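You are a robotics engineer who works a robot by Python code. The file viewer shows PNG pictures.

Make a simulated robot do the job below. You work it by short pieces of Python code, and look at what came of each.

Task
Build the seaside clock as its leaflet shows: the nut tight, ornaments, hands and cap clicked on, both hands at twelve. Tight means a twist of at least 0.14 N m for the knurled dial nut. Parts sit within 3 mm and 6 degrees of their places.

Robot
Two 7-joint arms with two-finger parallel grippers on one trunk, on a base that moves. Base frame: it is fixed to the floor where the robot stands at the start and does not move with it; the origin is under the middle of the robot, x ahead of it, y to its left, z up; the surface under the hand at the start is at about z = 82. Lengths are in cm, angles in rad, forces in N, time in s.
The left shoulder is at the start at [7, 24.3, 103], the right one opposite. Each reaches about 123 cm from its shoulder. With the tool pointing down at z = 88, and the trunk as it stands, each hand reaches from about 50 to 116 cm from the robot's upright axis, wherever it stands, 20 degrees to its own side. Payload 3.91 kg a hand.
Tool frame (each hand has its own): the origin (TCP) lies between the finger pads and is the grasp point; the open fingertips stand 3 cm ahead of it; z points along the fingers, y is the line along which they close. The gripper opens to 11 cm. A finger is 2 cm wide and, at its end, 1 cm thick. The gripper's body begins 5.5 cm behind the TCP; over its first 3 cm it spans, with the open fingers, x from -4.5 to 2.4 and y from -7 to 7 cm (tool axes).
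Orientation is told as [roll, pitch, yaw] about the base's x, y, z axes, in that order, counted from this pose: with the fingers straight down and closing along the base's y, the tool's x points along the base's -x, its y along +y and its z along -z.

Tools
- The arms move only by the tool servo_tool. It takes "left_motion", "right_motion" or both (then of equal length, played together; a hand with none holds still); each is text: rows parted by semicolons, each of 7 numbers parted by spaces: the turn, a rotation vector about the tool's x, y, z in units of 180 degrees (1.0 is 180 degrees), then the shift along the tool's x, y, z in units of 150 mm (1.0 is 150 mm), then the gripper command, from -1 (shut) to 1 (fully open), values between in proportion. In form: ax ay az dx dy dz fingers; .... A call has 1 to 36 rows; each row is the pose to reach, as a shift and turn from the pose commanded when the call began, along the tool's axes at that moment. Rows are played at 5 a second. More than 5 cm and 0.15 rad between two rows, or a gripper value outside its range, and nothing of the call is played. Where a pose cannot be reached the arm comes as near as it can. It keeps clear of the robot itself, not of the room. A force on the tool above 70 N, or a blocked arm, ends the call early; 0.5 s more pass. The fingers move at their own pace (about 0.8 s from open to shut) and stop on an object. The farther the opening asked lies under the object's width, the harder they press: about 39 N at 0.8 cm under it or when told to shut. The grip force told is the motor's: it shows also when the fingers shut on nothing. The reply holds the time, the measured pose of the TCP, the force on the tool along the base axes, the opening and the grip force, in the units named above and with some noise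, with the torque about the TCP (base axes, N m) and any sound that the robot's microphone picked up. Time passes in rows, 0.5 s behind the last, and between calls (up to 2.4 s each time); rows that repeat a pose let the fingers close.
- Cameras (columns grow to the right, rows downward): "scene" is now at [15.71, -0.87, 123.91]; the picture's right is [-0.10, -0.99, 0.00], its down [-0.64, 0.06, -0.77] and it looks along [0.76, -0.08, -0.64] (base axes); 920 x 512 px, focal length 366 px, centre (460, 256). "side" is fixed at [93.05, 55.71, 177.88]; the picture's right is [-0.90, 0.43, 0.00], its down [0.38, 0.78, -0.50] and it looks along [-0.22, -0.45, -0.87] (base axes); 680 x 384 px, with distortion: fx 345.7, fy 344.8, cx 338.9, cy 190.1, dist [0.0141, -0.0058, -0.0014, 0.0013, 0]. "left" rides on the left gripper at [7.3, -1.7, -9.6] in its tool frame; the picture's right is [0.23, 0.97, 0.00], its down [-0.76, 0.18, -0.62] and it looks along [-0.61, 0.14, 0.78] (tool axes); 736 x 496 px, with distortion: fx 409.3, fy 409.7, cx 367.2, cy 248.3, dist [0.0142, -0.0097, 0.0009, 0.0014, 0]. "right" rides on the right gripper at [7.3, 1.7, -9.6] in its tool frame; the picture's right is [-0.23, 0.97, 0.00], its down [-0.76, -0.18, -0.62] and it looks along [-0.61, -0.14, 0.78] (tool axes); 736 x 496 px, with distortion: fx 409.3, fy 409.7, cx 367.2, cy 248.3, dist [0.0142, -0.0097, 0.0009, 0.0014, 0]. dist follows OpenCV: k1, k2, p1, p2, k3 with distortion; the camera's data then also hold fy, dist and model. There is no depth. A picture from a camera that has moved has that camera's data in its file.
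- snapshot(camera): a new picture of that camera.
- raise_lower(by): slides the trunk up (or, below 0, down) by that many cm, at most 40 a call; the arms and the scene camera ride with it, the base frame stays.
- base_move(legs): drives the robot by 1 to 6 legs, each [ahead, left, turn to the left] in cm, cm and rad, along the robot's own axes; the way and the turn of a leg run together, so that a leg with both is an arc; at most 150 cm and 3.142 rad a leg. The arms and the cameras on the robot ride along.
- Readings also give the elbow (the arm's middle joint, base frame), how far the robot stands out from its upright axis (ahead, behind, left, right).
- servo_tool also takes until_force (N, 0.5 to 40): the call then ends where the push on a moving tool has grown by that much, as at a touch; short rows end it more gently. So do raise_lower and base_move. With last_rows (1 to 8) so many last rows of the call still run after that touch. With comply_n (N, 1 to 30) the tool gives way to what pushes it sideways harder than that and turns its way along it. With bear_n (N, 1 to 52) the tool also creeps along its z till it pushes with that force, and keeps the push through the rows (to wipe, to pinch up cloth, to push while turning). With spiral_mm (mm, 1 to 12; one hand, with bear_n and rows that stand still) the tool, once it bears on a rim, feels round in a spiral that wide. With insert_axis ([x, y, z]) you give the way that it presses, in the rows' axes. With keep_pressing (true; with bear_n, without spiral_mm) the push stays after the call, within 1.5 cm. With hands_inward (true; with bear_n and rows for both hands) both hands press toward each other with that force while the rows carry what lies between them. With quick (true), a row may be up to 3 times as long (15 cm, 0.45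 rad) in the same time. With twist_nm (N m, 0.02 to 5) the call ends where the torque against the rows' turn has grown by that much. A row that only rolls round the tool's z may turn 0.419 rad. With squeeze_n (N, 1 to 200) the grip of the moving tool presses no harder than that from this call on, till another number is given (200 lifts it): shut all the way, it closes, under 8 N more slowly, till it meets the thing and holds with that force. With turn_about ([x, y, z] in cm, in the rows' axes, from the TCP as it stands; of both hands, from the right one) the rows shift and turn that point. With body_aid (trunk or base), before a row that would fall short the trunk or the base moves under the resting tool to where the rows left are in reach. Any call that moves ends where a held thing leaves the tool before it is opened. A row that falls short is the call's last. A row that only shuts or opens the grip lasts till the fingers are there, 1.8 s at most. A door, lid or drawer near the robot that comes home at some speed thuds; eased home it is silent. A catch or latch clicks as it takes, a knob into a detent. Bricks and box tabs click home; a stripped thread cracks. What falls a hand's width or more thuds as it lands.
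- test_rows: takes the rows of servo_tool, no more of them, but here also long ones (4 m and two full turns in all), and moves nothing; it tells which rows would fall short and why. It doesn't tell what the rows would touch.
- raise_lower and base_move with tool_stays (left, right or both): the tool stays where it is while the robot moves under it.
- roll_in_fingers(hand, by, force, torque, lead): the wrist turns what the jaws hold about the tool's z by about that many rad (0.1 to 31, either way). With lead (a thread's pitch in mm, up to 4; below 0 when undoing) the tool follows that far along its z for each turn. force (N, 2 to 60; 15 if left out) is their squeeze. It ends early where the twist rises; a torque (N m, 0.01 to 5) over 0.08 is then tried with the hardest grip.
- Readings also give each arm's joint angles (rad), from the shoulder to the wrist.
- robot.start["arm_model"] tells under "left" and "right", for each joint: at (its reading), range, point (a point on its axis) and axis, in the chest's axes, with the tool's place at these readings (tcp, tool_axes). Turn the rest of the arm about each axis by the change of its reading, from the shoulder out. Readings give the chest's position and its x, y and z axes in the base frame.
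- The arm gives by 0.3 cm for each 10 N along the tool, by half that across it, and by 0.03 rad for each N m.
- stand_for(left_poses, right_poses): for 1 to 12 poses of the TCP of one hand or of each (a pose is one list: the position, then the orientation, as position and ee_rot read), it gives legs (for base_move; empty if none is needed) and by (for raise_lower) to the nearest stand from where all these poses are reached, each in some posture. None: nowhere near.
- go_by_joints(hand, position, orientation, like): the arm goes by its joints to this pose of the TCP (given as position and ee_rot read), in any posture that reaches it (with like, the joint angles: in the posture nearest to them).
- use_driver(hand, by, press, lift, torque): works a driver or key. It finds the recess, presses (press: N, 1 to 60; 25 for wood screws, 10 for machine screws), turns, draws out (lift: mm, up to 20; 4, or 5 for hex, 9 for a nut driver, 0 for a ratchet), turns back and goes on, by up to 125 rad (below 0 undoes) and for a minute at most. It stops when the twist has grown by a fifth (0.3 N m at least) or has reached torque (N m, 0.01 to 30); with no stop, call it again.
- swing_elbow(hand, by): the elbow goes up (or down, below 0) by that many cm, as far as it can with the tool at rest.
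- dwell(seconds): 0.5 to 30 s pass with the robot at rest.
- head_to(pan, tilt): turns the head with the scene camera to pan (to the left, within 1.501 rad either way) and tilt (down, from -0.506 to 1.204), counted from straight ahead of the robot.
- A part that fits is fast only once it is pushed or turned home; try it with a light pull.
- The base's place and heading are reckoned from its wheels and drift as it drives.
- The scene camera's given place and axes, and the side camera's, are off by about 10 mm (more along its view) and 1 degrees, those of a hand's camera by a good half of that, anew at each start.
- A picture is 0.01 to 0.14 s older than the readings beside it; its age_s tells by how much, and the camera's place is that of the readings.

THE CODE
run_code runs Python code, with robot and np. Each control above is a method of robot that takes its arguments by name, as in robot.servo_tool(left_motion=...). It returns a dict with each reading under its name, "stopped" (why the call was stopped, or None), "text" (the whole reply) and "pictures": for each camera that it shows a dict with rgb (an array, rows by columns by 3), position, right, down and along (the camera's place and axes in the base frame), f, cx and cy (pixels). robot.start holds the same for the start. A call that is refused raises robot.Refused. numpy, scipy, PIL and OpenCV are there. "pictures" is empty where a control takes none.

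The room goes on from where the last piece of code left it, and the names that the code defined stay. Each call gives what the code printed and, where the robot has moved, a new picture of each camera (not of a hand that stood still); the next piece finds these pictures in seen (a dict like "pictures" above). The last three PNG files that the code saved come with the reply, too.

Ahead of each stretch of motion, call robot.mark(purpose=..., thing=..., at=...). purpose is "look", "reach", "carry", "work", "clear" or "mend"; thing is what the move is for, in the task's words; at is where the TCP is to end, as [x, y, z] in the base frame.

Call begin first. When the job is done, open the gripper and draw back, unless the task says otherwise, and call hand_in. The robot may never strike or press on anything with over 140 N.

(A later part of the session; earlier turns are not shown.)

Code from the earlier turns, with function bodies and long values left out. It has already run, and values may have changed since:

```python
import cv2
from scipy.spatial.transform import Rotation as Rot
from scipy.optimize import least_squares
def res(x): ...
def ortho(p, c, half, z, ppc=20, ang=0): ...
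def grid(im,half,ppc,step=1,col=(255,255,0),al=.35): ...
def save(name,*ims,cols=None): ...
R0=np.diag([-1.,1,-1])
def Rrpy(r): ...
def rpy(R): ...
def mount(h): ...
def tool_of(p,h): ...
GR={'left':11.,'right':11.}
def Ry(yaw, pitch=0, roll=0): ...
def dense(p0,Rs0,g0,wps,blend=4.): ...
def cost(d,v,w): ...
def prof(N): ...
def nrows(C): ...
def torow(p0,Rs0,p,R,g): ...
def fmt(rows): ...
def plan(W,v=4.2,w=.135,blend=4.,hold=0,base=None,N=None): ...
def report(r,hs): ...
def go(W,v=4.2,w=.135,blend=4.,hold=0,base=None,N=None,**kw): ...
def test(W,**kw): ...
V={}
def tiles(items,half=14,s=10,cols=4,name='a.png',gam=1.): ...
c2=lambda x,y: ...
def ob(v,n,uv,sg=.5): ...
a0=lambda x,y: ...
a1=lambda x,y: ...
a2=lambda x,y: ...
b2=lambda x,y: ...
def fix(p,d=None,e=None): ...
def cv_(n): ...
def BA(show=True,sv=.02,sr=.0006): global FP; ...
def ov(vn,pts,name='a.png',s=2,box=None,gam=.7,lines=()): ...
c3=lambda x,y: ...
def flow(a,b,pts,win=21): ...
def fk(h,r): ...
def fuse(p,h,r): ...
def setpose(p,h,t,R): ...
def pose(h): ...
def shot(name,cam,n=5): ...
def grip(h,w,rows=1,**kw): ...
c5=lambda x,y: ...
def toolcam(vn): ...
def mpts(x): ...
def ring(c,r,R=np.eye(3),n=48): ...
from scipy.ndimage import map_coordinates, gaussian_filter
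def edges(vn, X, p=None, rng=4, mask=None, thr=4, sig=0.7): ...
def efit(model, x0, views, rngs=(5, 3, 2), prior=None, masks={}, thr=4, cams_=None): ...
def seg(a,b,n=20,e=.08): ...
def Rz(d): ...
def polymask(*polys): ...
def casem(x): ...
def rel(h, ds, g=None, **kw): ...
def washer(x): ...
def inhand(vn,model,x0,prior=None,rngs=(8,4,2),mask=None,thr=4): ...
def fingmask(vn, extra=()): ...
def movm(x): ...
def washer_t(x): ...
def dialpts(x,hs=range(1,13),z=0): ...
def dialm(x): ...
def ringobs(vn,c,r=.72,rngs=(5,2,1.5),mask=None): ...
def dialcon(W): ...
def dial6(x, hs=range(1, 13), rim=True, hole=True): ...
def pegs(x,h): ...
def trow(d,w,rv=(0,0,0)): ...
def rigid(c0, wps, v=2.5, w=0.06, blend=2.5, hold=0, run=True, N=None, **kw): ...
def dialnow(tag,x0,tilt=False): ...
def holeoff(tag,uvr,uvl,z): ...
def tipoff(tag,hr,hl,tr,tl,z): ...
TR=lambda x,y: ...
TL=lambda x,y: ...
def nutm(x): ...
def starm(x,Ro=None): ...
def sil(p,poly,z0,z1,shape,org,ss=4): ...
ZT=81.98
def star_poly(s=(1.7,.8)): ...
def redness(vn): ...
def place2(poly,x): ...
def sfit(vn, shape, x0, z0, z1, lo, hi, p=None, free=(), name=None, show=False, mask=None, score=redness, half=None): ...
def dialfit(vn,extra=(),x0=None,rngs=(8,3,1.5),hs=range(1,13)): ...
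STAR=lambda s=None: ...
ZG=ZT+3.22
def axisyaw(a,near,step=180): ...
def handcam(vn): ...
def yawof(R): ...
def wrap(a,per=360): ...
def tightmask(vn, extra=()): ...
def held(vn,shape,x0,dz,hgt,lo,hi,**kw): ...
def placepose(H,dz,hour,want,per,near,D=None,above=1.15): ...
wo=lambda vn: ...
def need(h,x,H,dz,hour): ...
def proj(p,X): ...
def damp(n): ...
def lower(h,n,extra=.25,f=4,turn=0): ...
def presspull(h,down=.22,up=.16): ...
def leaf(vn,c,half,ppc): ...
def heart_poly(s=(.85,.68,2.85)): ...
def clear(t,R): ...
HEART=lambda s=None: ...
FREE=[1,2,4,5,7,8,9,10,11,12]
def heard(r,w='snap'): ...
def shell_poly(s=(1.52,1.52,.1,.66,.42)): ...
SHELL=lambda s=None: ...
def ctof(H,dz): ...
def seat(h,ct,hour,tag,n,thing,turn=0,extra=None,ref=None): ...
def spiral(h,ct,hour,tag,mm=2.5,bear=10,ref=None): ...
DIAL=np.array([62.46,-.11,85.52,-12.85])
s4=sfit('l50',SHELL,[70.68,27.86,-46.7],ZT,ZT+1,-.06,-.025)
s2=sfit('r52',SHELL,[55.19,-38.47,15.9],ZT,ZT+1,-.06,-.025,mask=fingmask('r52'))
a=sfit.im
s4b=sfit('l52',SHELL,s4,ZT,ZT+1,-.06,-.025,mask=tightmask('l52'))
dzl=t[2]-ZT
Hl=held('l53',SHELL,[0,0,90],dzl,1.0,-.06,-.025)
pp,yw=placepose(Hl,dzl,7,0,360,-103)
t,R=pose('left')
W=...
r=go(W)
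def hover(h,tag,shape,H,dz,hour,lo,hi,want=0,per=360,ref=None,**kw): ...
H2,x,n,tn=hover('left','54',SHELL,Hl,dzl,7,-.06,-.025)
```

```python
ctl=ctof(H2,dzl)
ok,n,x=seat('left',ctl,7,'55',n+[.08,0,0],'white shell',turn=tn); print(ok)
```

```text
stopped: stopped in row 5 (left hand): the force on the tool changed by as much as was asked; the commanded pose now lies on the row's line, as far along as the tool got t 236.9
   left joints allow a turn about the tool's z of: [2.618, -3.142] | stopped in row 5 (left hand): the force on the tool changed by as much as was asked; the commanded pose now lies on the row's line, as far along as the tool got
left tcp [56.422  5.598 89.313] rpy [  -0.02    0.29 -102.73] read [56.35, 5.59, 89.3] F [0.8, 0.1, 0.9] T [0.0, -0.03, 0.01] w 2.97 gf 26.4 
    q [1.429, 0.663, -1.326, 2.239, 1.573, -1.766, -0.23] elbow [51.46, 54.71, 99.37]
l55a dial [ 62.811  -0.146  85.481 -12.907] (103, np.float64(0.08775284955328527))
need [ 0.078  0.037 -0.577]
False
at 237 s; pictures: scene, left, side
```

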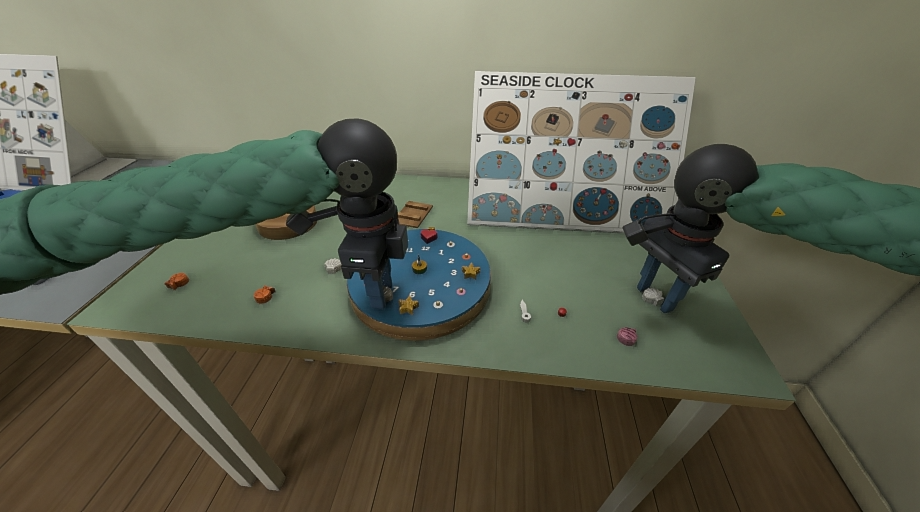

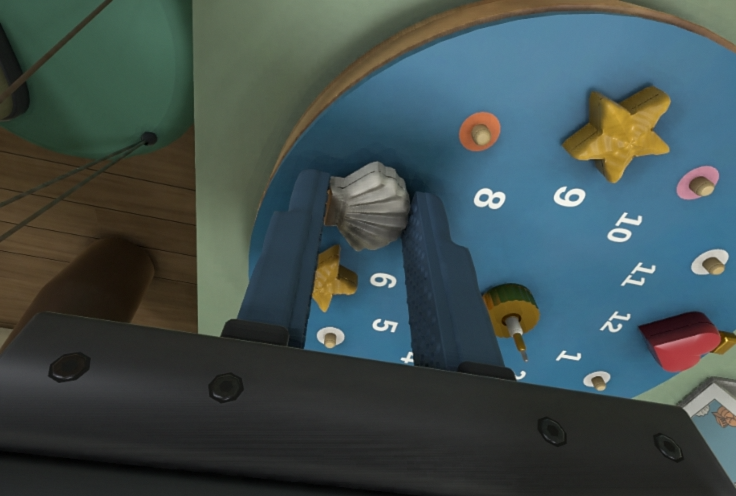

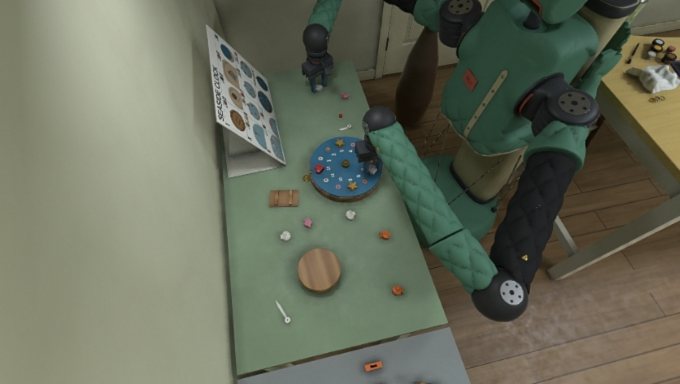

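```python
ok,n,x=spiral('left',ctl,7,'55'); print(ok)
```

```text
stopped: stopped in row 2 (left hand): it sank and bears again, or is held from two sides; the commanded pose is now the measured one t 239.3
   left joints allow a turn about the tool's z of: [2.618, -3.142] | the left tool went since the first touch: [0.03, 0.02, -0.07] | heard: snap | stopped in row 2 (left hand): it sank and bears again, or is held from two sides; the commanded pose is now the measured one
left tcp [56.56   5.558 88.84 ] rpy [   0.09    0.2  -102.91] read [56.6, 5.56, 88.89] F [0.0, -1.7, 0.8] T [-0.02, -0.03, -0.04] w 2.97 gf 27.2 
    q [1.421, 0.665, -1.33, 2.239, 1.559, -1.759, -0.237] elbow [51.54, 54.87, 98.96]
l55b dial [ 62.556  -0.135  85.723 -12.408] (13, np.float64(0.19636551864097676))
need [-0.37   0.041  0.139]
True
at 239 s; pictures: scene, left, side
```

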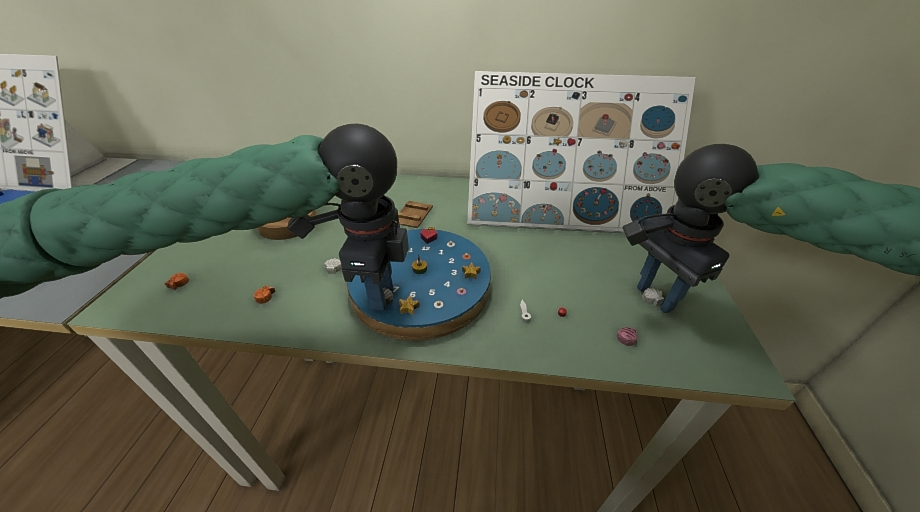

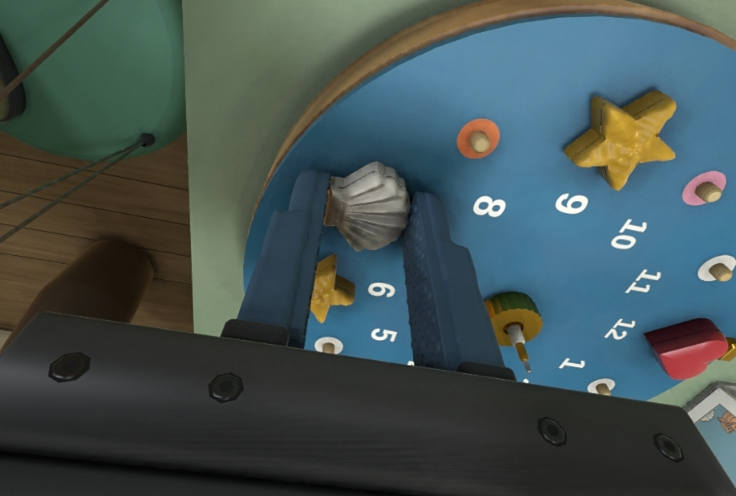

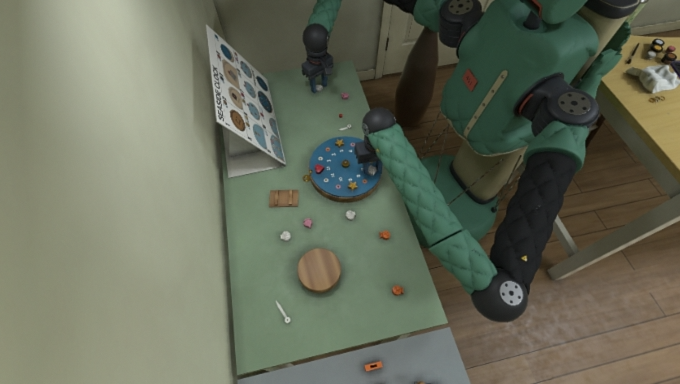

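```python
DL=np.array([62.83,-.14,85.52,-12.9])
x=dialfit('l55b',wo('l55b'),x0=DL,hs=[k for k in FREE if k!=7]); t,R=pose('left'); print(pegs(x,7)-(t+R@ctl))
print([ (k,V[k]['cam']) for k in V if k[0] in 'lr'][-60:])
```

```text
l55b dial [ 62.865  -0.208  85.565 -12.455] (85, np.float64(0.062130996380178646))
[-0.057 -0.027 -0.02 ]
[('r22', 'right'), ('l22', 'left'), ('r23', 'right'), ('l23', 'left'), ('r24', 'right'), ('l24', 'left'), ('r25', 'right'), ('l25', 'left'), ('r26', 'right'), ('l26', 'left'), ('r27', 'right'), ('l27', 'left'), ('r28', 'right'), ('l28', 'left'), ('r29', 'right'), ('r30', 'right'), ('r31', 'right'), ('r32', 'right'), ('r33', 'right'), ('l34', 'left'), ('r34', 'right'), ('l35', 'left'), ('l36', 'left'), ('l37', 'left'), ('l38', 'left'), ('l39', 'left'), ('l40', 'left'), ('l41', 'left'), ('l42', 'left'), ('r43', 'right'), ('l43', 'left'), ('r44', 'right'), ('r45', 'right'), ('r46', 'right'), ('r47', 'right'), ('r48', 'right'), ('l48', 'left'), ('l49', 'left'), ('l50', 'left'), ('l51', 'left'), ('l52', 'left'), ('l53', 'left'), ('l54', 'left'), ('r54', 'right'), ('l55', 'left'), ('l56', 'left'), ('r56', 'right'), ('l57', 'left'), ('l58a', 'left'), ('l59', 'left'), ('l60', 'left'), ('l61', 'left'), ('r62', 'right'), ('l62', 'left'), ('r50', 'right'), ('r51a', 'right'), ('r51b', 'right'), ('r52', 'right'), ('l55a', 'left'), ('l55b', 'left')]
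at 239 s; pictures: none, as the robot has not moved
```

```python
FREE.remove(7)
shot('r100','right'); t,R=pose('right'); dzr=t[2]-ZT
Hr=held('r100',SHELL,[0,0.4,90],dzr,1.0,-.06,-.025); d=R0@np.r_[Hr[:2],0]*.7; print(d,dzr)
tl,Rl=pose('left'); robot.mark(purpose='clear',thing='white shell',at=list(tl+[0,0,1.5]))
L=[trow([0,0,0],3.8),trow([0,0,0],3.8),trow([0,0,-.05],3.8),trow([0,0,-.5],3.8),trow([0,0,-1.5],3.8),trow([0,0,-2.2],3.8)]
Rr=[trow(d,4.2),trow(d,1.8),trow(d,1.8),trow(d,1.8),trow(d,1.8),trow(d,1.8)]
r=robot.servo_tool(left_motion=fmt(L),right_motion=fmt(Rr)); GR['left']=3.8; GR['right']=1.8; report(r,['left','right'])
shot('r101','right'); t,R=pose('right'); dzr=t[2]-ZT; Hr=held('r101',SHELL,[0,0,90],dzr,1.0,-.06,-.025); save('a.png',sfit.im); print(dzr)
shot('l101','left')
```

```text
held [-0.114  0.328 89.528] err 0.046
[0.08 0.23 0.  ] 3.1747303921994927
stopped: None t 241.5
   left joints allow a turn about the tool's z of: [2.618, -3.142] | right joints allow a turn about the tool's z of: [3.84, -2.094]
left tcp [56.529  5.626 90.997] rpy [   0.11    0.28 -102.85] read [56.5, 5.68, 90.96] F [-0.9, -0.4, 0.4] T [0.05, 0.02, 0.03] w 3.86 gf 0.0 
    q [1.47, 0.665, -1.34, 2.236, 1.602, -1.754, -0.234] elbow [51.62, 54.74, 101.3]
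right tcp [ 54.988 -38.545  85.219] rpy [ -0.24   0.49 -75.03] read [55.02, -38.44, 85.26] F [-0.1, 0.8, 0.3] T [0.01, 0.01, 0.0] w 2.95 gf 26.9 
    q [1.304, 1.354, -1.283, 2.299, -1.593, 1.623, -0.897] elbow [21.87, -76.42, 101.95]
held [ 0.054  0.016 89.313] err 0.031
3.238575049547805
at 241 s; pictures: scene, right, left, side, a.png
```

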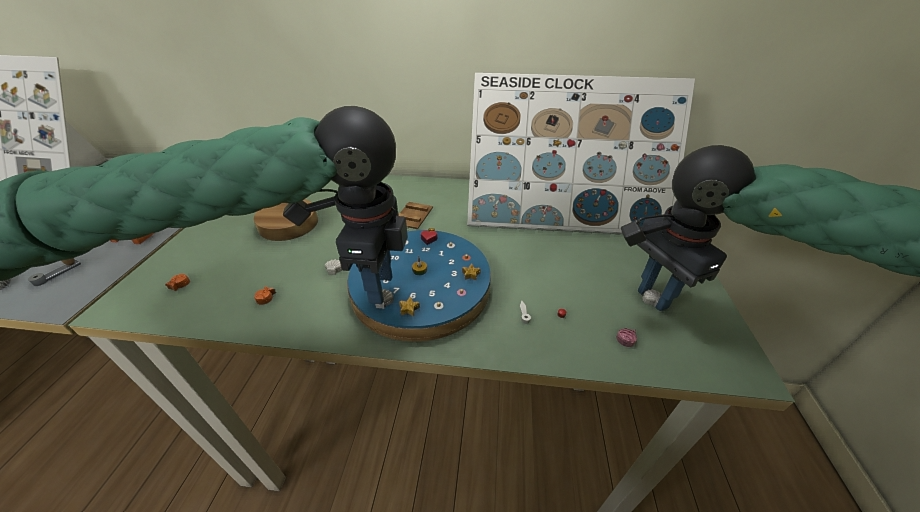

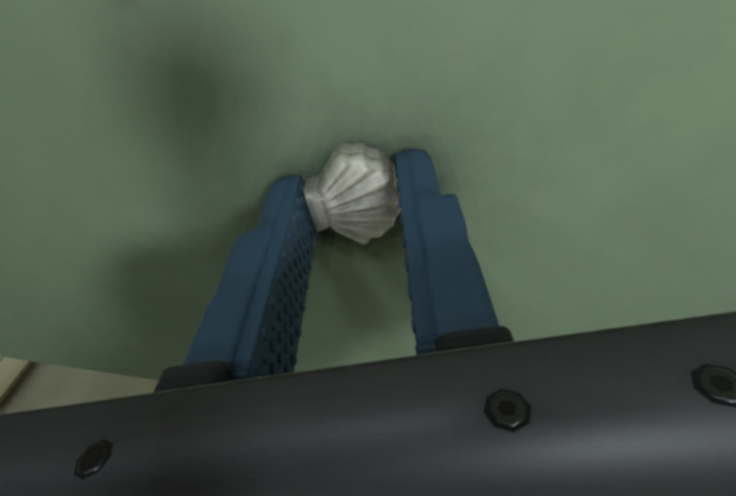

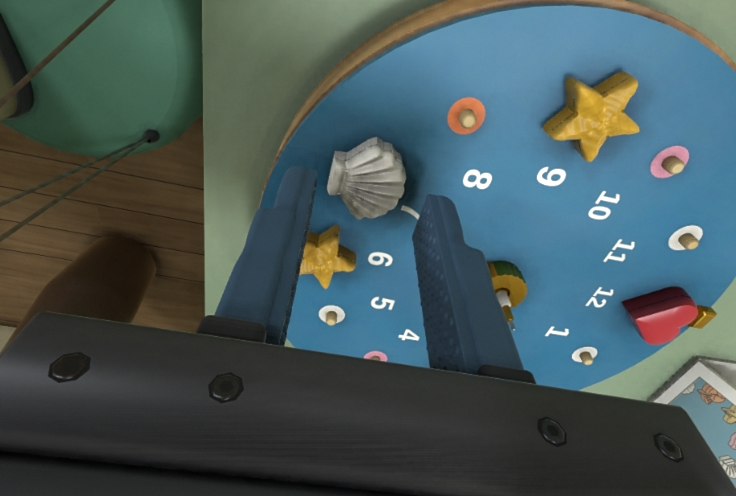

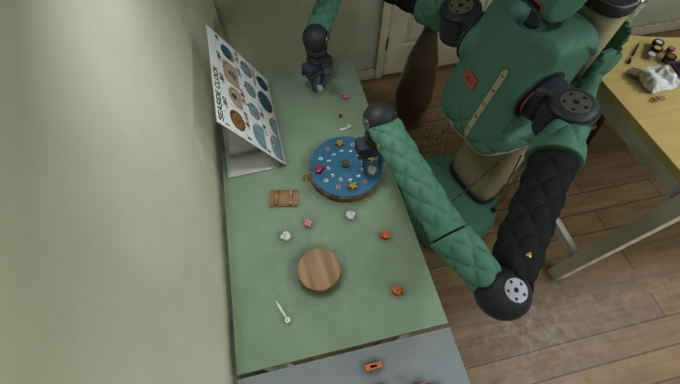

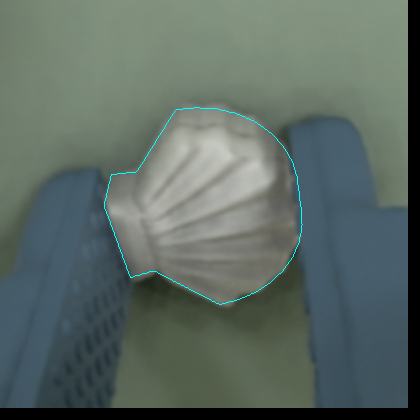

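```python
from scipy.ndimage import map_coordinates
def white(vn):
    if 'wh' not in V[vn]:
        im=V[vn]['rgb'].astype(float); V[vn]['wh']=np.clip(((im[...,0]+3)/(im[...,2]+3)-.5)/.4,0,1)
    return V[vn]['wh']
PP=24; gN=np.arange(-7.2,7.2,1/PP); UU,VV=np.meshgrid(-gN,-gN,indexing='ij'); RR=np.hypot(UU,VV)
def dsample(vn,x,sel=None,p=None):
    P=np.c_[UU.ravel(),VV.ravel(),0*UU.ravel()] if sel is None else np.c_[UU[sel],VV[sel],0*UU[sel]]
    uv=proj(p or cv_(vn),P@Rz(x[3]).T+x[:3]); return uv
ims=[];ok=[];names=[]
for vn,x0,hs in [('l54',DL,[1,2,4,5,8,10,11]),('l55b',DL,[1,2,4,5,8,10,11]),('l101',DL,[1,2,4,5,8,10,11]),('r50',DIAL,[1,2,4,5,7,8,10,11]),('r51b',DIAL,[1,2,4,5,7,8,10,11]),('r44',DIAL,[1,2,4,5,7,8,10,11,12]),('r45',DIAL,[1,2,4,5,7,8,10,11,12]),('r46',DIAL,[1,2,4,5,7,8,10,11,12]),('l57',DL,[1,2,4,5,7,8,10,11,12]),('l61',DL,[1,2,4,5,7,8,10,11,12]),('r43',DIAL,[1,2,4,5,7,8,10,11,12]),('r33',DIAL,[1,2,4,5,7,8,10,11,12]),('l40',DL,[1,2,4,5,7,8,10,11,12]),('l42',DL,[1,2,4,5,7,8,10,11,12])]:
    try: x=dialfit(vn,wo(vn),x0=x0,hs=hs)
    except Exception as e: print(vn,e); continue
    if efit.info[0]<60: continue
    uv=dsample(vn,x); m=fingmask(vn,wo(vn))(uv)&(uv[:,0]>2)&(uv[:,0]<733)&(uv[:,1]>2)&(uv[:,1]<493)
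    s=map_coordinates(white(vn),uv[:,::-1].T,order=1).reshape(UU.shape); s[~m.reshape(UU.shape)]=np.nan; ims.append(s); names.append(vn)
import warnings; warnings.filterwarnings('ignore')
TPL=np.nanmedian(ims,0)
sh=lambda s:np.dstack([np.nan_to_num(s,nan=.3)*255]*3).astype(np.uint8)
save('a.png',*[sh(s) for s in ims+[TPL]],cols=4); print(names)
```

```text
l54 dial [ 62.851  -0.136  85.573 -12.871] (110, np.float64(0.07702015307966906))
l55b dial [ 62.865  -0.208  85.565 -12.455] (85, np.float64(0.062130996380178646))
l101 dial [ 62.829  -0.123  85.604 -12.438] (154, np.float64(0.09082524448718719))
r50 dial [ 62.459  -0.089  85.514 -12.853] (136, np.float64(0.18996467445889959))
r51b dial [ 62.43   -0.118  85.514 -12.93 ] (112, np.float64(0.2037676169756709))
numpy/_core/fromnumeric.py:3860: RuntimeWarning: Mean of empty slice.
  return _methods._mean(a, axis=axis, dtype=dtype,
numpy/_core/_methods.py:144: RuntimeWarning: invalid value encountered in scalar divide
  ret = ret.dtype.type(ret / rcount)
r44 dial [ 62.46  -0.11  85.52 -12.85] (0, np.float64(nan))
r45 dial [ 62.588  -0.123  85.503 -13.885] (90, np.float64(0.209057894732095))
r46 dial [ 62.533  -0.168  85.566 -13.514] (88, np.float64(0.17148637085888935))
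l57 dial [ 62.458  -0.175  85.456 -12.888] (108, np.float64(0.14702946768052036))
l61 dial [ 62.661  -0.087  85.529 -12.751] (55, np.float64(0.07093444325318005))
r43 dial [ 62.46  -0.11  85.52 -12.85] (0, np.float64(nan))
r33 dial [ 62.641  -0.05   85.466 -13.794] (103, np.float64(0.1987659694141702))
l40 dial [ 62.678  -0.116  85.516 -13.257] (154, np.float64(0.07618790073551042))
l42 dial [ 62.619   0.037  85.54  -13.815] (169, np.float64(0.09302666522338045))
['l54', 'l55b', 'l101', 'r50', 'r51b', 'r45', 'r46', 'l57', 'r33', 'l40', 'l42']
at 241 s; pictures: a.png
```

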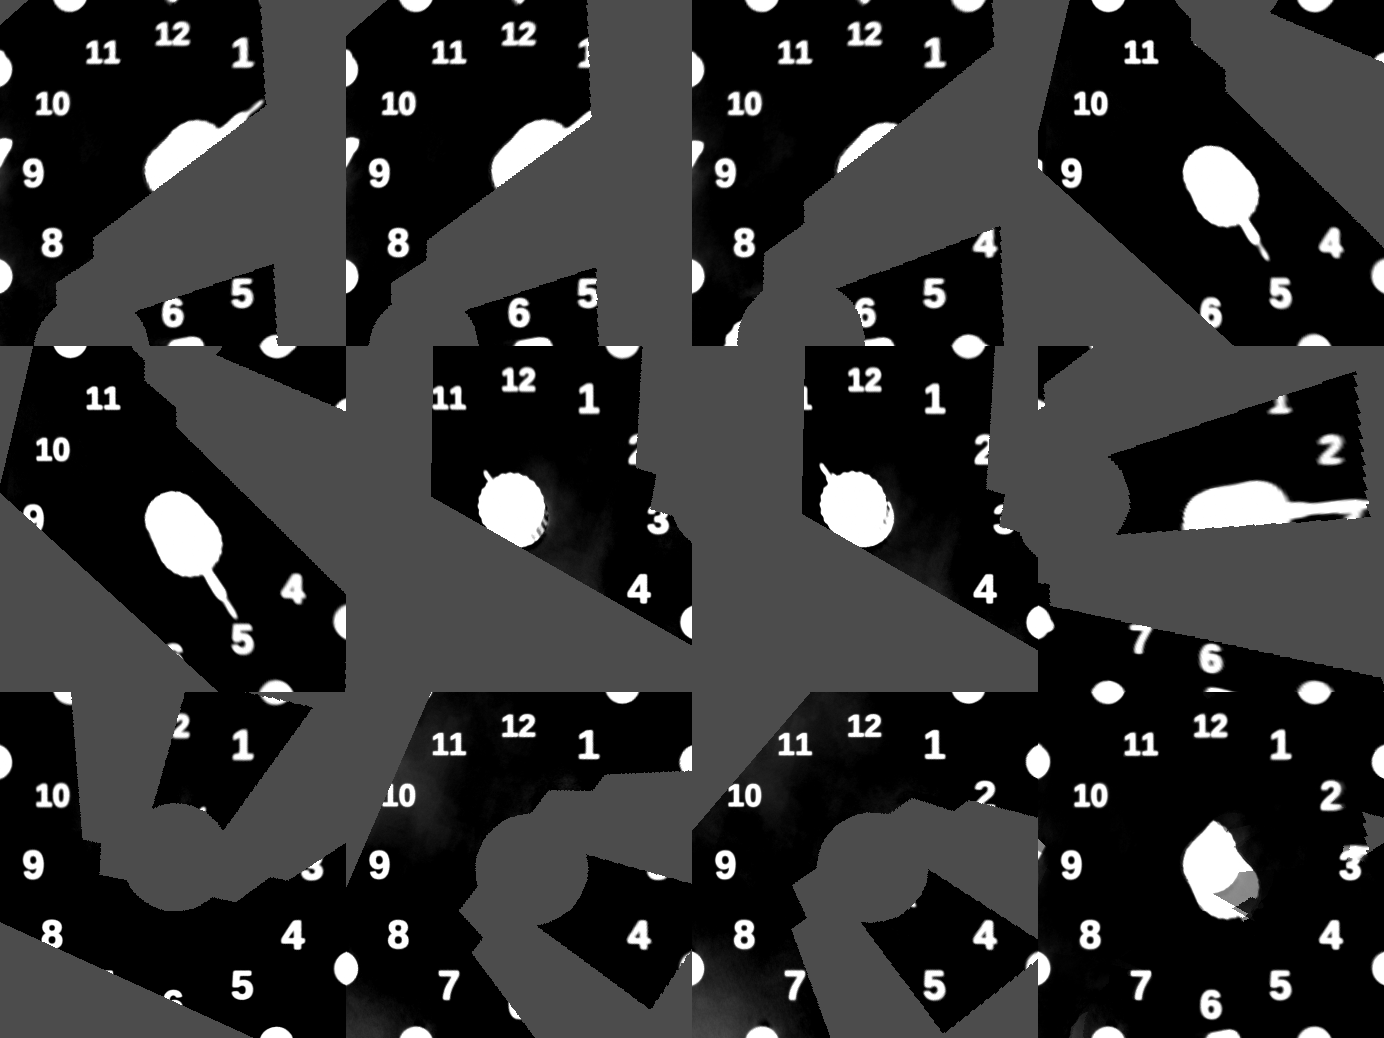

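```python
i57=names.index('l57'); ims[i57][(np.abs(UU)<1.3)&(VV<0)]=np.nan; TPL=np.nan_to_num(np.nanmedian(ims,0))
def numfit(vn,x0=None,extra=None,show=False,hs=range(1,13),quiet=False):
    x=np.array((DL if V[vn]['cam']=='left' else DIAL) if x0 is None else x0,float); p=cv_(vn); Wh=white(vn); Hh_,Ww=Wh.shape
    mk=fingmask(vn,(wo(vn) if extra is None else extra)) if V[vn]['cam'] in('left','right') else (lambda uv:np.ones(len(uv),bool))
    for it,sr in enumerate((22,8,4)):
        uv=dsample(vn,x,p=p); m=(mk(uv)&(uv[:,0]>1)&(uv[:,0]<Ww-2)&(uv[:,1]>1)&(uv[:,1]<Hh_-2)).reshape(UU.shape)
        s=map_coordinates(Wh,uv[:,::-1].T,order=1).reshape(UU.shape).astype(np.float32); s[~m]=0; s=np.pad(gaussian_filter(s,1),30); T=np.pad(gaussian_filter(TPL,1),30).astype(np.float32); m=np.pad(m,30)
        Pn=[];U=[];used=[]
        for h in hs:
            c=Rz(-30*h)@[5.8,0,0]; i=int(round((7.2-c[0])*PP))+30; j=int(round((7.2-c[1])*PP))+30; a,b=17,(22 if h>9 else 14)
            cc=cv2.matchTemplate(s[i-a-sr:i+a+sr+1,j-b-sr:j+b+sr+1],T[i-a:i+a+1,j-b:j+b+1],cv2.TM_CCOEFF_NORMED); k,l=np.unravel_index(cc.argmax(),cc.shape)
            if cc[k,l]<(.75 if it==0 else .85) or min(k,l)==0 or max(k,l)==2*sr: continue
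            gl=T[i-a:i+a+1,j-b:j+b+1]>.3
            if m[i-a+k-sr:i+a+1+k-sr,j-b+l-sr:j+b+1+l-sr][gl].mean()<.97: continue
            sub=lambda a_,b_,c_:.5*(a_-c_)/(a_-2*b_+c_)
            di=k-sr+sub(*cc[k-1:k+2,l]); dj=l-sr+sub(*cc[k,l-1:l+2]); Pn.append(c); U.append(proj(p,Rz(x[3])@(c-[di/PP,dj/PP,0])+x[:3])[0]); used.append(h)
        if len(used)<2: print('numfit failed',used); return x
        Pn=np.array(Pn);U=np.array(U); xs=x.copy()
        so=least_squares(lambda x:np.r_[(proj(p,Pn@Rz(x[3]).T+x[:3])-U).ravel()/.4,(x[2]-85.53)/.15,(x[3]-xs[3])/2],x,loss='cauchy'); x=so.x
    if not quiet: print(vn,'num',x,used,'rms px',round(np.sqrt(np.mean(so.fun[:-2]**2))*.4,2))
    return x
for vn in ['l54','l55a','l55b','l101','r50','r51a','r51b','r45']: numfit(vn)
```

```text
l54 num [ 62.849  -0.133  85.572 -12.87 ] [1, 5, 8, 9, 10, 11, 12] rms px 0.04
l55a num [ 62.808  -0.144  85.483 -12.911] [1, 5, 6, 8, 9, 10, 11, 12] rms px 0.06
l55b num [ 62.861  -0.205  85.567 -12.46 ] [6, 8, 9, 10, 11, 12] rms px 0.04
l101 num [ 62.829  -0.125  85.6   -12.432] [1, 5, 8, 9, 10, 11, 12] rms px 0.03
r50 num [ 62.459  -0.092  85.516 -12.844] [4, 5, 9, 10, 11] rms px 0.04
r51a num [ 62.457  -0.166  85.455 -12.774] [4, 5, 10, 11] rms px 0.06
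r51b num [ 62.433  -0.122  85.517 -12.912] [4, 5, 10, 11] rms px 0.03
r45 num [ 62.59   -0.123  85.511 -13.891] [1, 4, 11, 12] rms px 0.07
at 241 s; pictures: none, as the robot has not moved
```

```python
DIAL=np.array([62.46,-.11,85.52,-12.5]); DL[3]=-12.5
pp,yw=placepose(Hr,dzr,5,0,360,-103,above=1.2); t,R=pose('right'); tl,Rl=pose('left'); print(pp,yw)
robot.mark(purpose='carry',thing='white shell',at=list(pp))
W={'right':[(t+[0,.5,4.5],None,None),((54.4,-8,92.3),Ry(yw),None),(pp+[0,0,1.8],Ry(yw),None),(pp,Ry(yw),None)],
   'left':[(tl+[1.5,1.5,2.5],Ry(-92),3.9),((73,12,94),Ry(-10),4.2),((88.5,13.1,91.5),Ry(74),4.2),((89.45,13.1,89.5),Ry(81.7),4.2),((89.45,13.1,87.9),Ry(81.7),4.2)]}
test(W)
```

```text
[54.253 -2.64  89.959] -101.81298261782055
26 rows: left hand would fall short: row 25, 26 (row 25: joint 7 at its end (1 is at the shoulder); short by 0.3 cm and 0.96 rad; another posture of the arm reaches the last pose; with body_aid the robot looks for a place from which the rows are in reach)
at 241 s; pictures: scene, side
```

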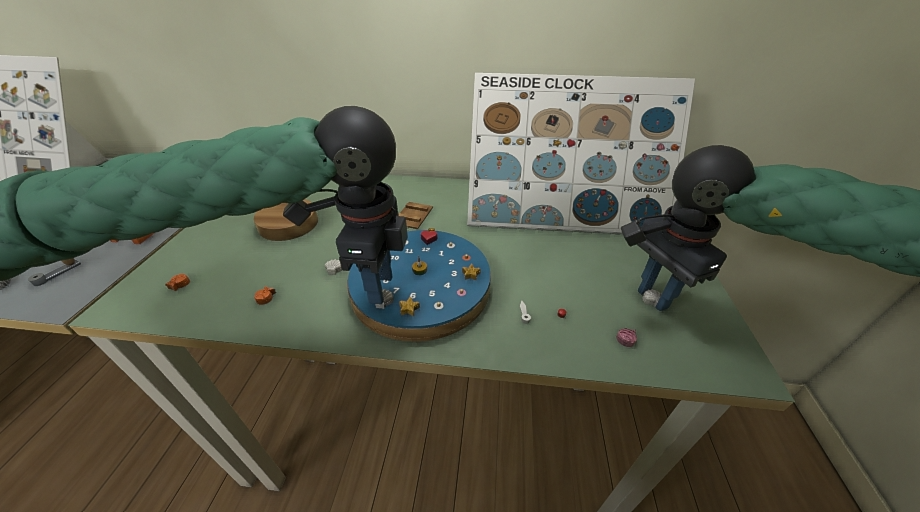

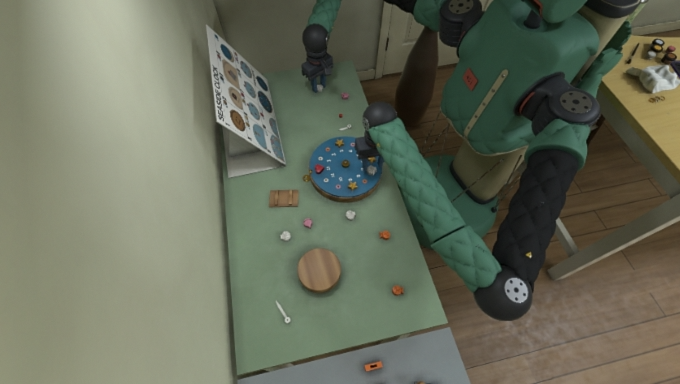

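```python
W['left']=[(tl+[1.5,1.5,2.5],Ry(-92),3.9),((73,12,94),Ry(-12),4.2),((88.5,13.1,91.5),Ry(66),4.2),((89.45,13.1,89.5),Ry(74),4.2),((89.45,13.1,87.9),Ry(75),4.2)]
m,g=plan(W); tx=robot.test_rows(**m)['text']; print(tx)
def hover(h,tag,shape,H,dz,hour,lo,hi,want=0,per=360,**kw):
    vn=h[0]+tag; shot(vn,h); H2=held(vn,shape,H,dz,1.0,lo,hi,**kw); hover.im=sfit.im
    x=numfit(vn); t,R=pose(h); n=pegs(x,hour)-(t+R@ctof(H2,dz)); tn=wrap(x[3]+want-(yawof(R)+H2[2]),per); print('need',n,'turn',tn); return H2,x,n,tn
if 'every row' in tx:
    r=go(W)
    H2,x,n,tn=hover('right','102',SHELL,Hr,dzr,5,-.12,-.05)
    shot('l102','left'); s3=sfit('l102',SHELL,[89.45,13.1,171.7],ZT,ZT+1,-.06,-.025,mask=fingmask('l102')); print(s3,sfit.err); save('a.png',hover.im,sfit.im)
```

```text
every row is in reach
stopped: None t 247.7
   left joints allow a turn about the tool's z of: [5.061, -0.698] | right joints allow a turn about the tool's z of: [2.618, -3.142]
right tcp [54.144 -2.711 89.818] rpy [   0.21   -0.14 -101.43] read [54.19, -2.67, 89.87] F [-0.2, -0.6, 0.4] T [0.0, 0.03, -0.05] w 2.95 gf 26.5 
    q [1.504, 0.607, -1.391, 2.264, -1.536, 1.719, 0.281] elbow [53.43, -52.14, 102.03]
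left tcp [89.622 12.94  87.65 ] rpy [-0.24  0.26 74.69] read [89.51, 12.79, 87.63] F [-0.3, 0.5, -0.1] T [0.04, 0.01, -0.01] w 4.13 gf 0.0 
    q [1.492, 0.555, -1.391, 1.47, 1.482, -1.688, 2.204] elbow [54.73, 49.65, 101.67]
held [ 0.009  0.004 90.653] err 0.541
r102 num [ 62.755  -0.219  85.455 -12.469] [2, 4, 5, 6] rms px 0.05
need [ 0.399 -0.079 -1.124] turn -1.687413165825319
[ 89.488  13.263 172.1  ] 0.13074737275565057
at 248 s; pictures: scene, right, left, side, a.png
```

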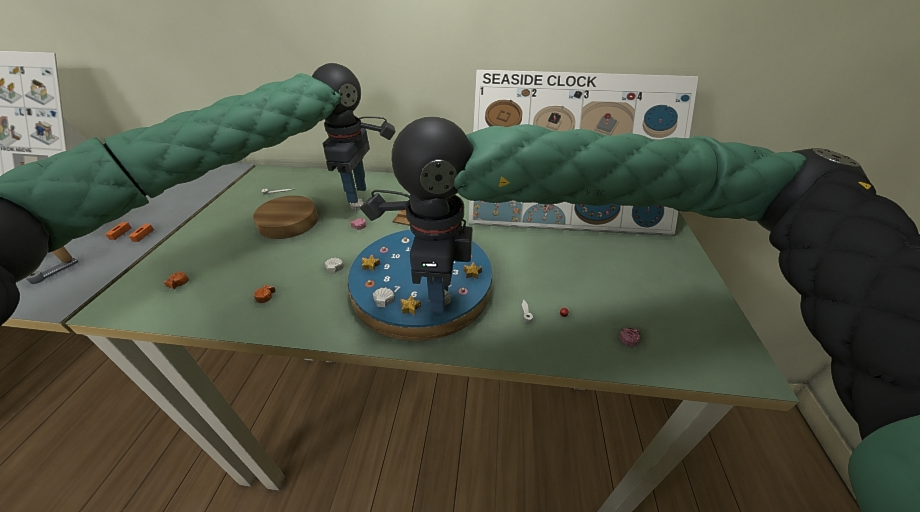

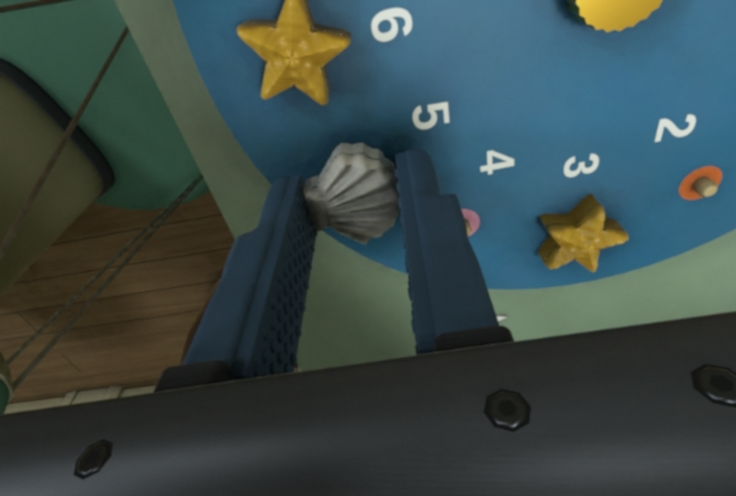

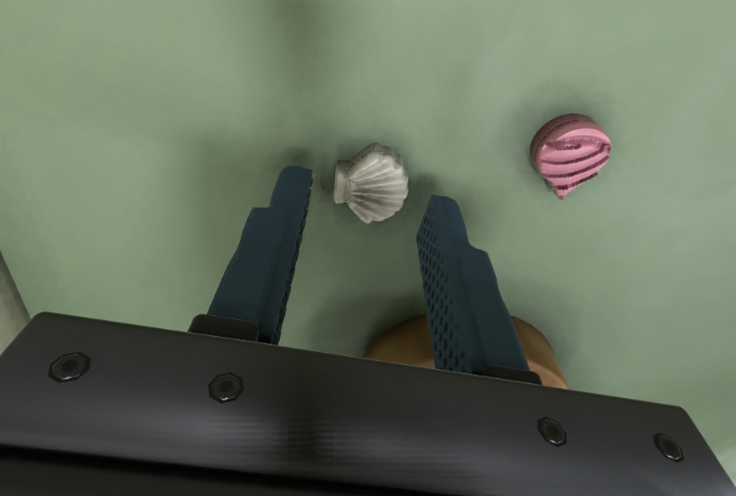

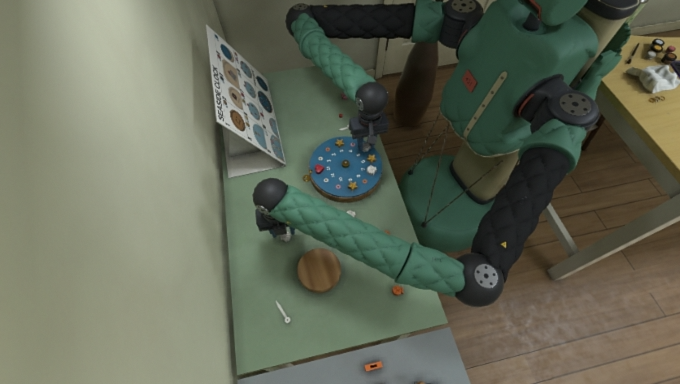

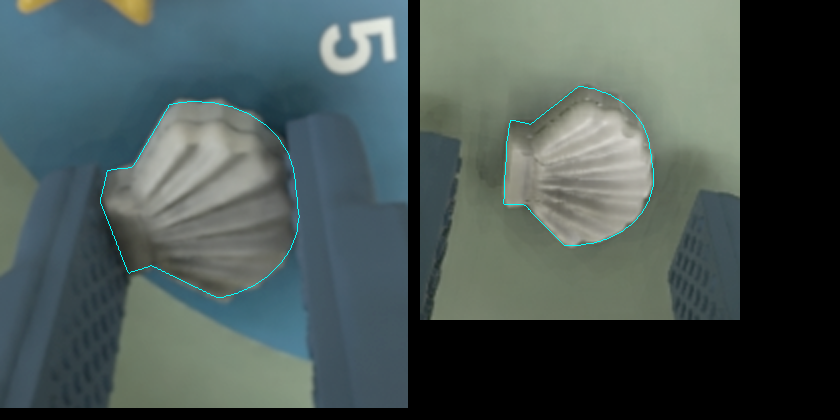

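```python
def seat(h,ct,hour,tag,n,thing,turn=0,auto=True):
    def nd(vn):
        shot(vn,h,3); x=numfit(vn,x0=seat.x); t,R=pose(h); n=pegs(x,hour)-(t+R@ct); print('need',n); return n,x
    t,R=pose(h); robot.mark(purpose='work',thing=thing,at=list(t+n))
    r=lower(h,n,extra=.42,f=8,turn=turn); snap=bool(heard(r)); n,x=nd(h[0]+tag+'a')
    if auto and not snap and np.hypot(*n[:2])<.25 and -.7<n[2]:
        t,R=pose(h); ax=R.T@[0,0,-1]
        r=robot.servo_tool(**{h+'_motion':fmt([trow([0,0,0],GR[h])]*2)},bear_n=10,spiral_mm=2.5,**({} if ax[2]>.999 else {'insert_axis':list(ax)})); report(r,[h]); snap=bool(heard(r)); n,x=nd(h[0]+tag+'b')
    return snap,n,x
ctr=ctof(Hr,dzr); t,R=pose('right'); n=pegs(x,5)-(t+R@ctr); print(n); seat.x=x
ok,n,x=seat('right',ctr,5,'103',n,'white shell',turn=-1.0); print(ok)
```

```text
[ 0.395 -0.032 -1.124]
stopped: stopped in row 7 (right hand): the force on the tool changed by as much as was asked; the commanded pose now lies on the row's line, as far along as the tool got t 249.6
   right joints allow a turn about the tool's z of: [2.618, -3.142] | heard: snap | stopped in row 7 (right hand): the force on the tool changed by as much as was asked; the commanded pose now lies on the row's line, as far along as the tool got
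right tcp [54.689 -2.692 88.653] rpy [   0.1    -0.24 -102.44] read [54.74, -2.66, 88.66] F [0.2, 0.3, 1.1] T [0.03, 0.06, 0.03] w 2.95 gf 27.3 
    q [1.489, 0.609, -1.401, 2.255, -1.557, 1.712, 0.286] elbow [53.36, -52.44, 101.23]
r103a num [ 62.861  -0.138  85.498 -12.627] [2, 4, 6] rms px 0.04
need [-0.043  0.058  0.083]
True
at 250 s; pictures: scene, right, side
```

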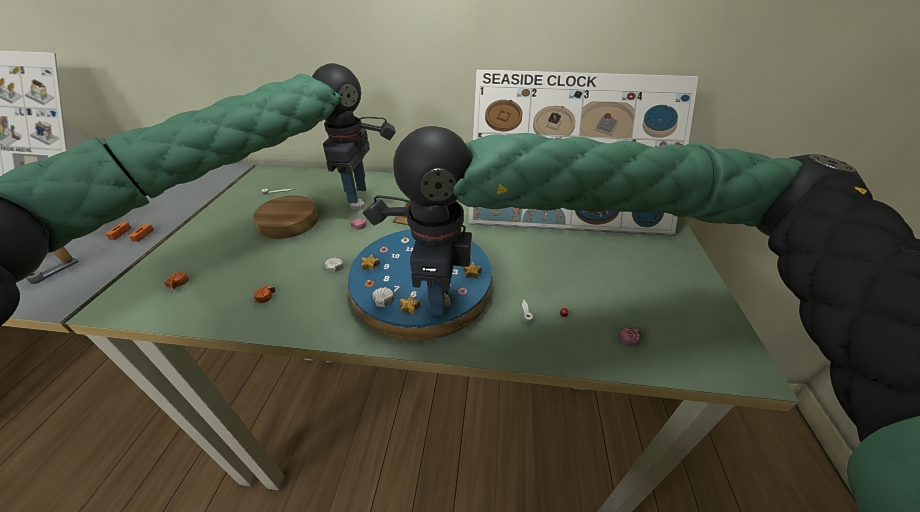

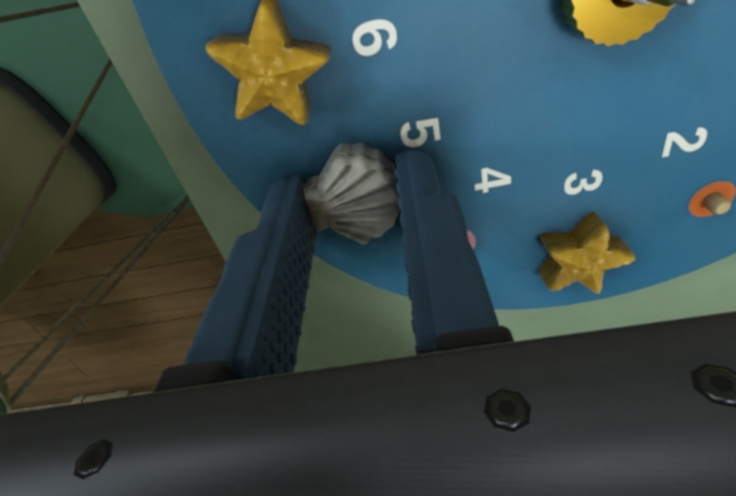

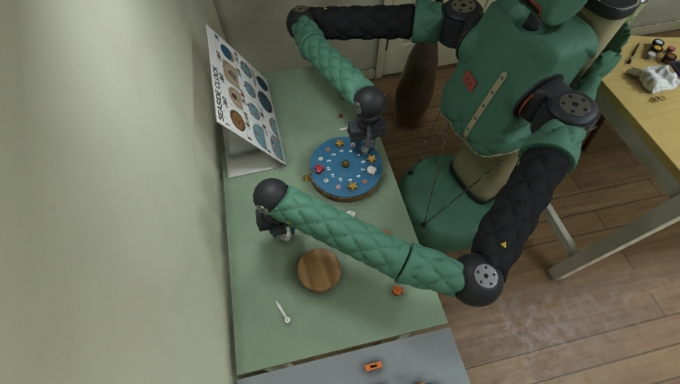

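```python
FREE.remove(5)
def release(h,w=3.8): return [trow([0,0,0],w),trow([0,0,0],w),trow([0,0,-.05],w),trow([0,0,-.5],w),trow([0,0,-1.5],w),trow([0,0,-2.2],w)]
def downrows(h,xy,yaw,z=ZG,w=4.2,fr=(.1,.3,.55,.8,.95,1.)):
    t,R=pose(h); d=np.r_[xy[:2],z]-t; rv=Rot.from_matrix(R.T@Ry(yaw)).as_rotvec()
    return [trow(R.T@(d*[min(1,f*1.9+.1),min(1,f*1.9+.1),f]),w,rv*min(1,f*1.9+.1)) for f in fr]
t,R=pose('right'); robot.mark(purpose='reach',thing='white shell',at=[s3[0],s3[1],ZG])
r=robot.servo_tool(right_motion=fmt(release('right')),left_motion=fmt(downrows('left',s3,s3[2]-90))); GR['right']=3.8; report(r,['left','right'])
shot('l104','left'); t,R=pose('left'); dzl=t[2]-ZT; Hl=held('l104',SHELL,[0,0,90],dzl,1.0,-.06,-.025); print(dzl); shot('r104','right')
p=cv_('l102'); a=ortho(p,(81.58,12.08),2.5,ZT+.75,ppc=90); b=ortho(cv_('l104'),(81.58,12.08),2.5,ZT+.75,ppc=90); save('a.png',grid(a,2.5,90,.5),grid(b,2.5,90,.5)); save('b.png',sfit.im)
```

```text
stopped: None t 251.2
   left joints allow a turn about the tool's z of: [5.236, -0.698] | right joints allow a turn about the tool's z of: [2.618, -3.142]
left tcp [89.436 13.309 85.321] rpy [ 0.04  0.02 82.11] read [89.42, 13.36, 85.3] F [0.3, 0.0, 0.2] T [0.01, -0.05, 0.05] w 4.13 gf 0.1 
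    q [1.464, 0.559, -1.393, 1.473, 1.461, -1.676, 2.332] elbow [54.69, 49.77, 100.04]
right tcp [54.604 -2.777 90.907] rpy [   0.53   -0.15 -102.97] read [54.58, -2.76, 91.01] F [1.0, -0.4, 0.6] T [-0.02, 0.01, 0.02] w 3.85 gf 0.0 
    q [1.513, 0.607, -1.379, 2.255, -1.525, 1.73, 0.3] elbow [53.66, -52.19, 102.66]
held [ 0.027 -0.059 88.967] err 0.096
3.340890255353898
at 251 s; pictures: scene, right, left, side, a.png, b.png
```

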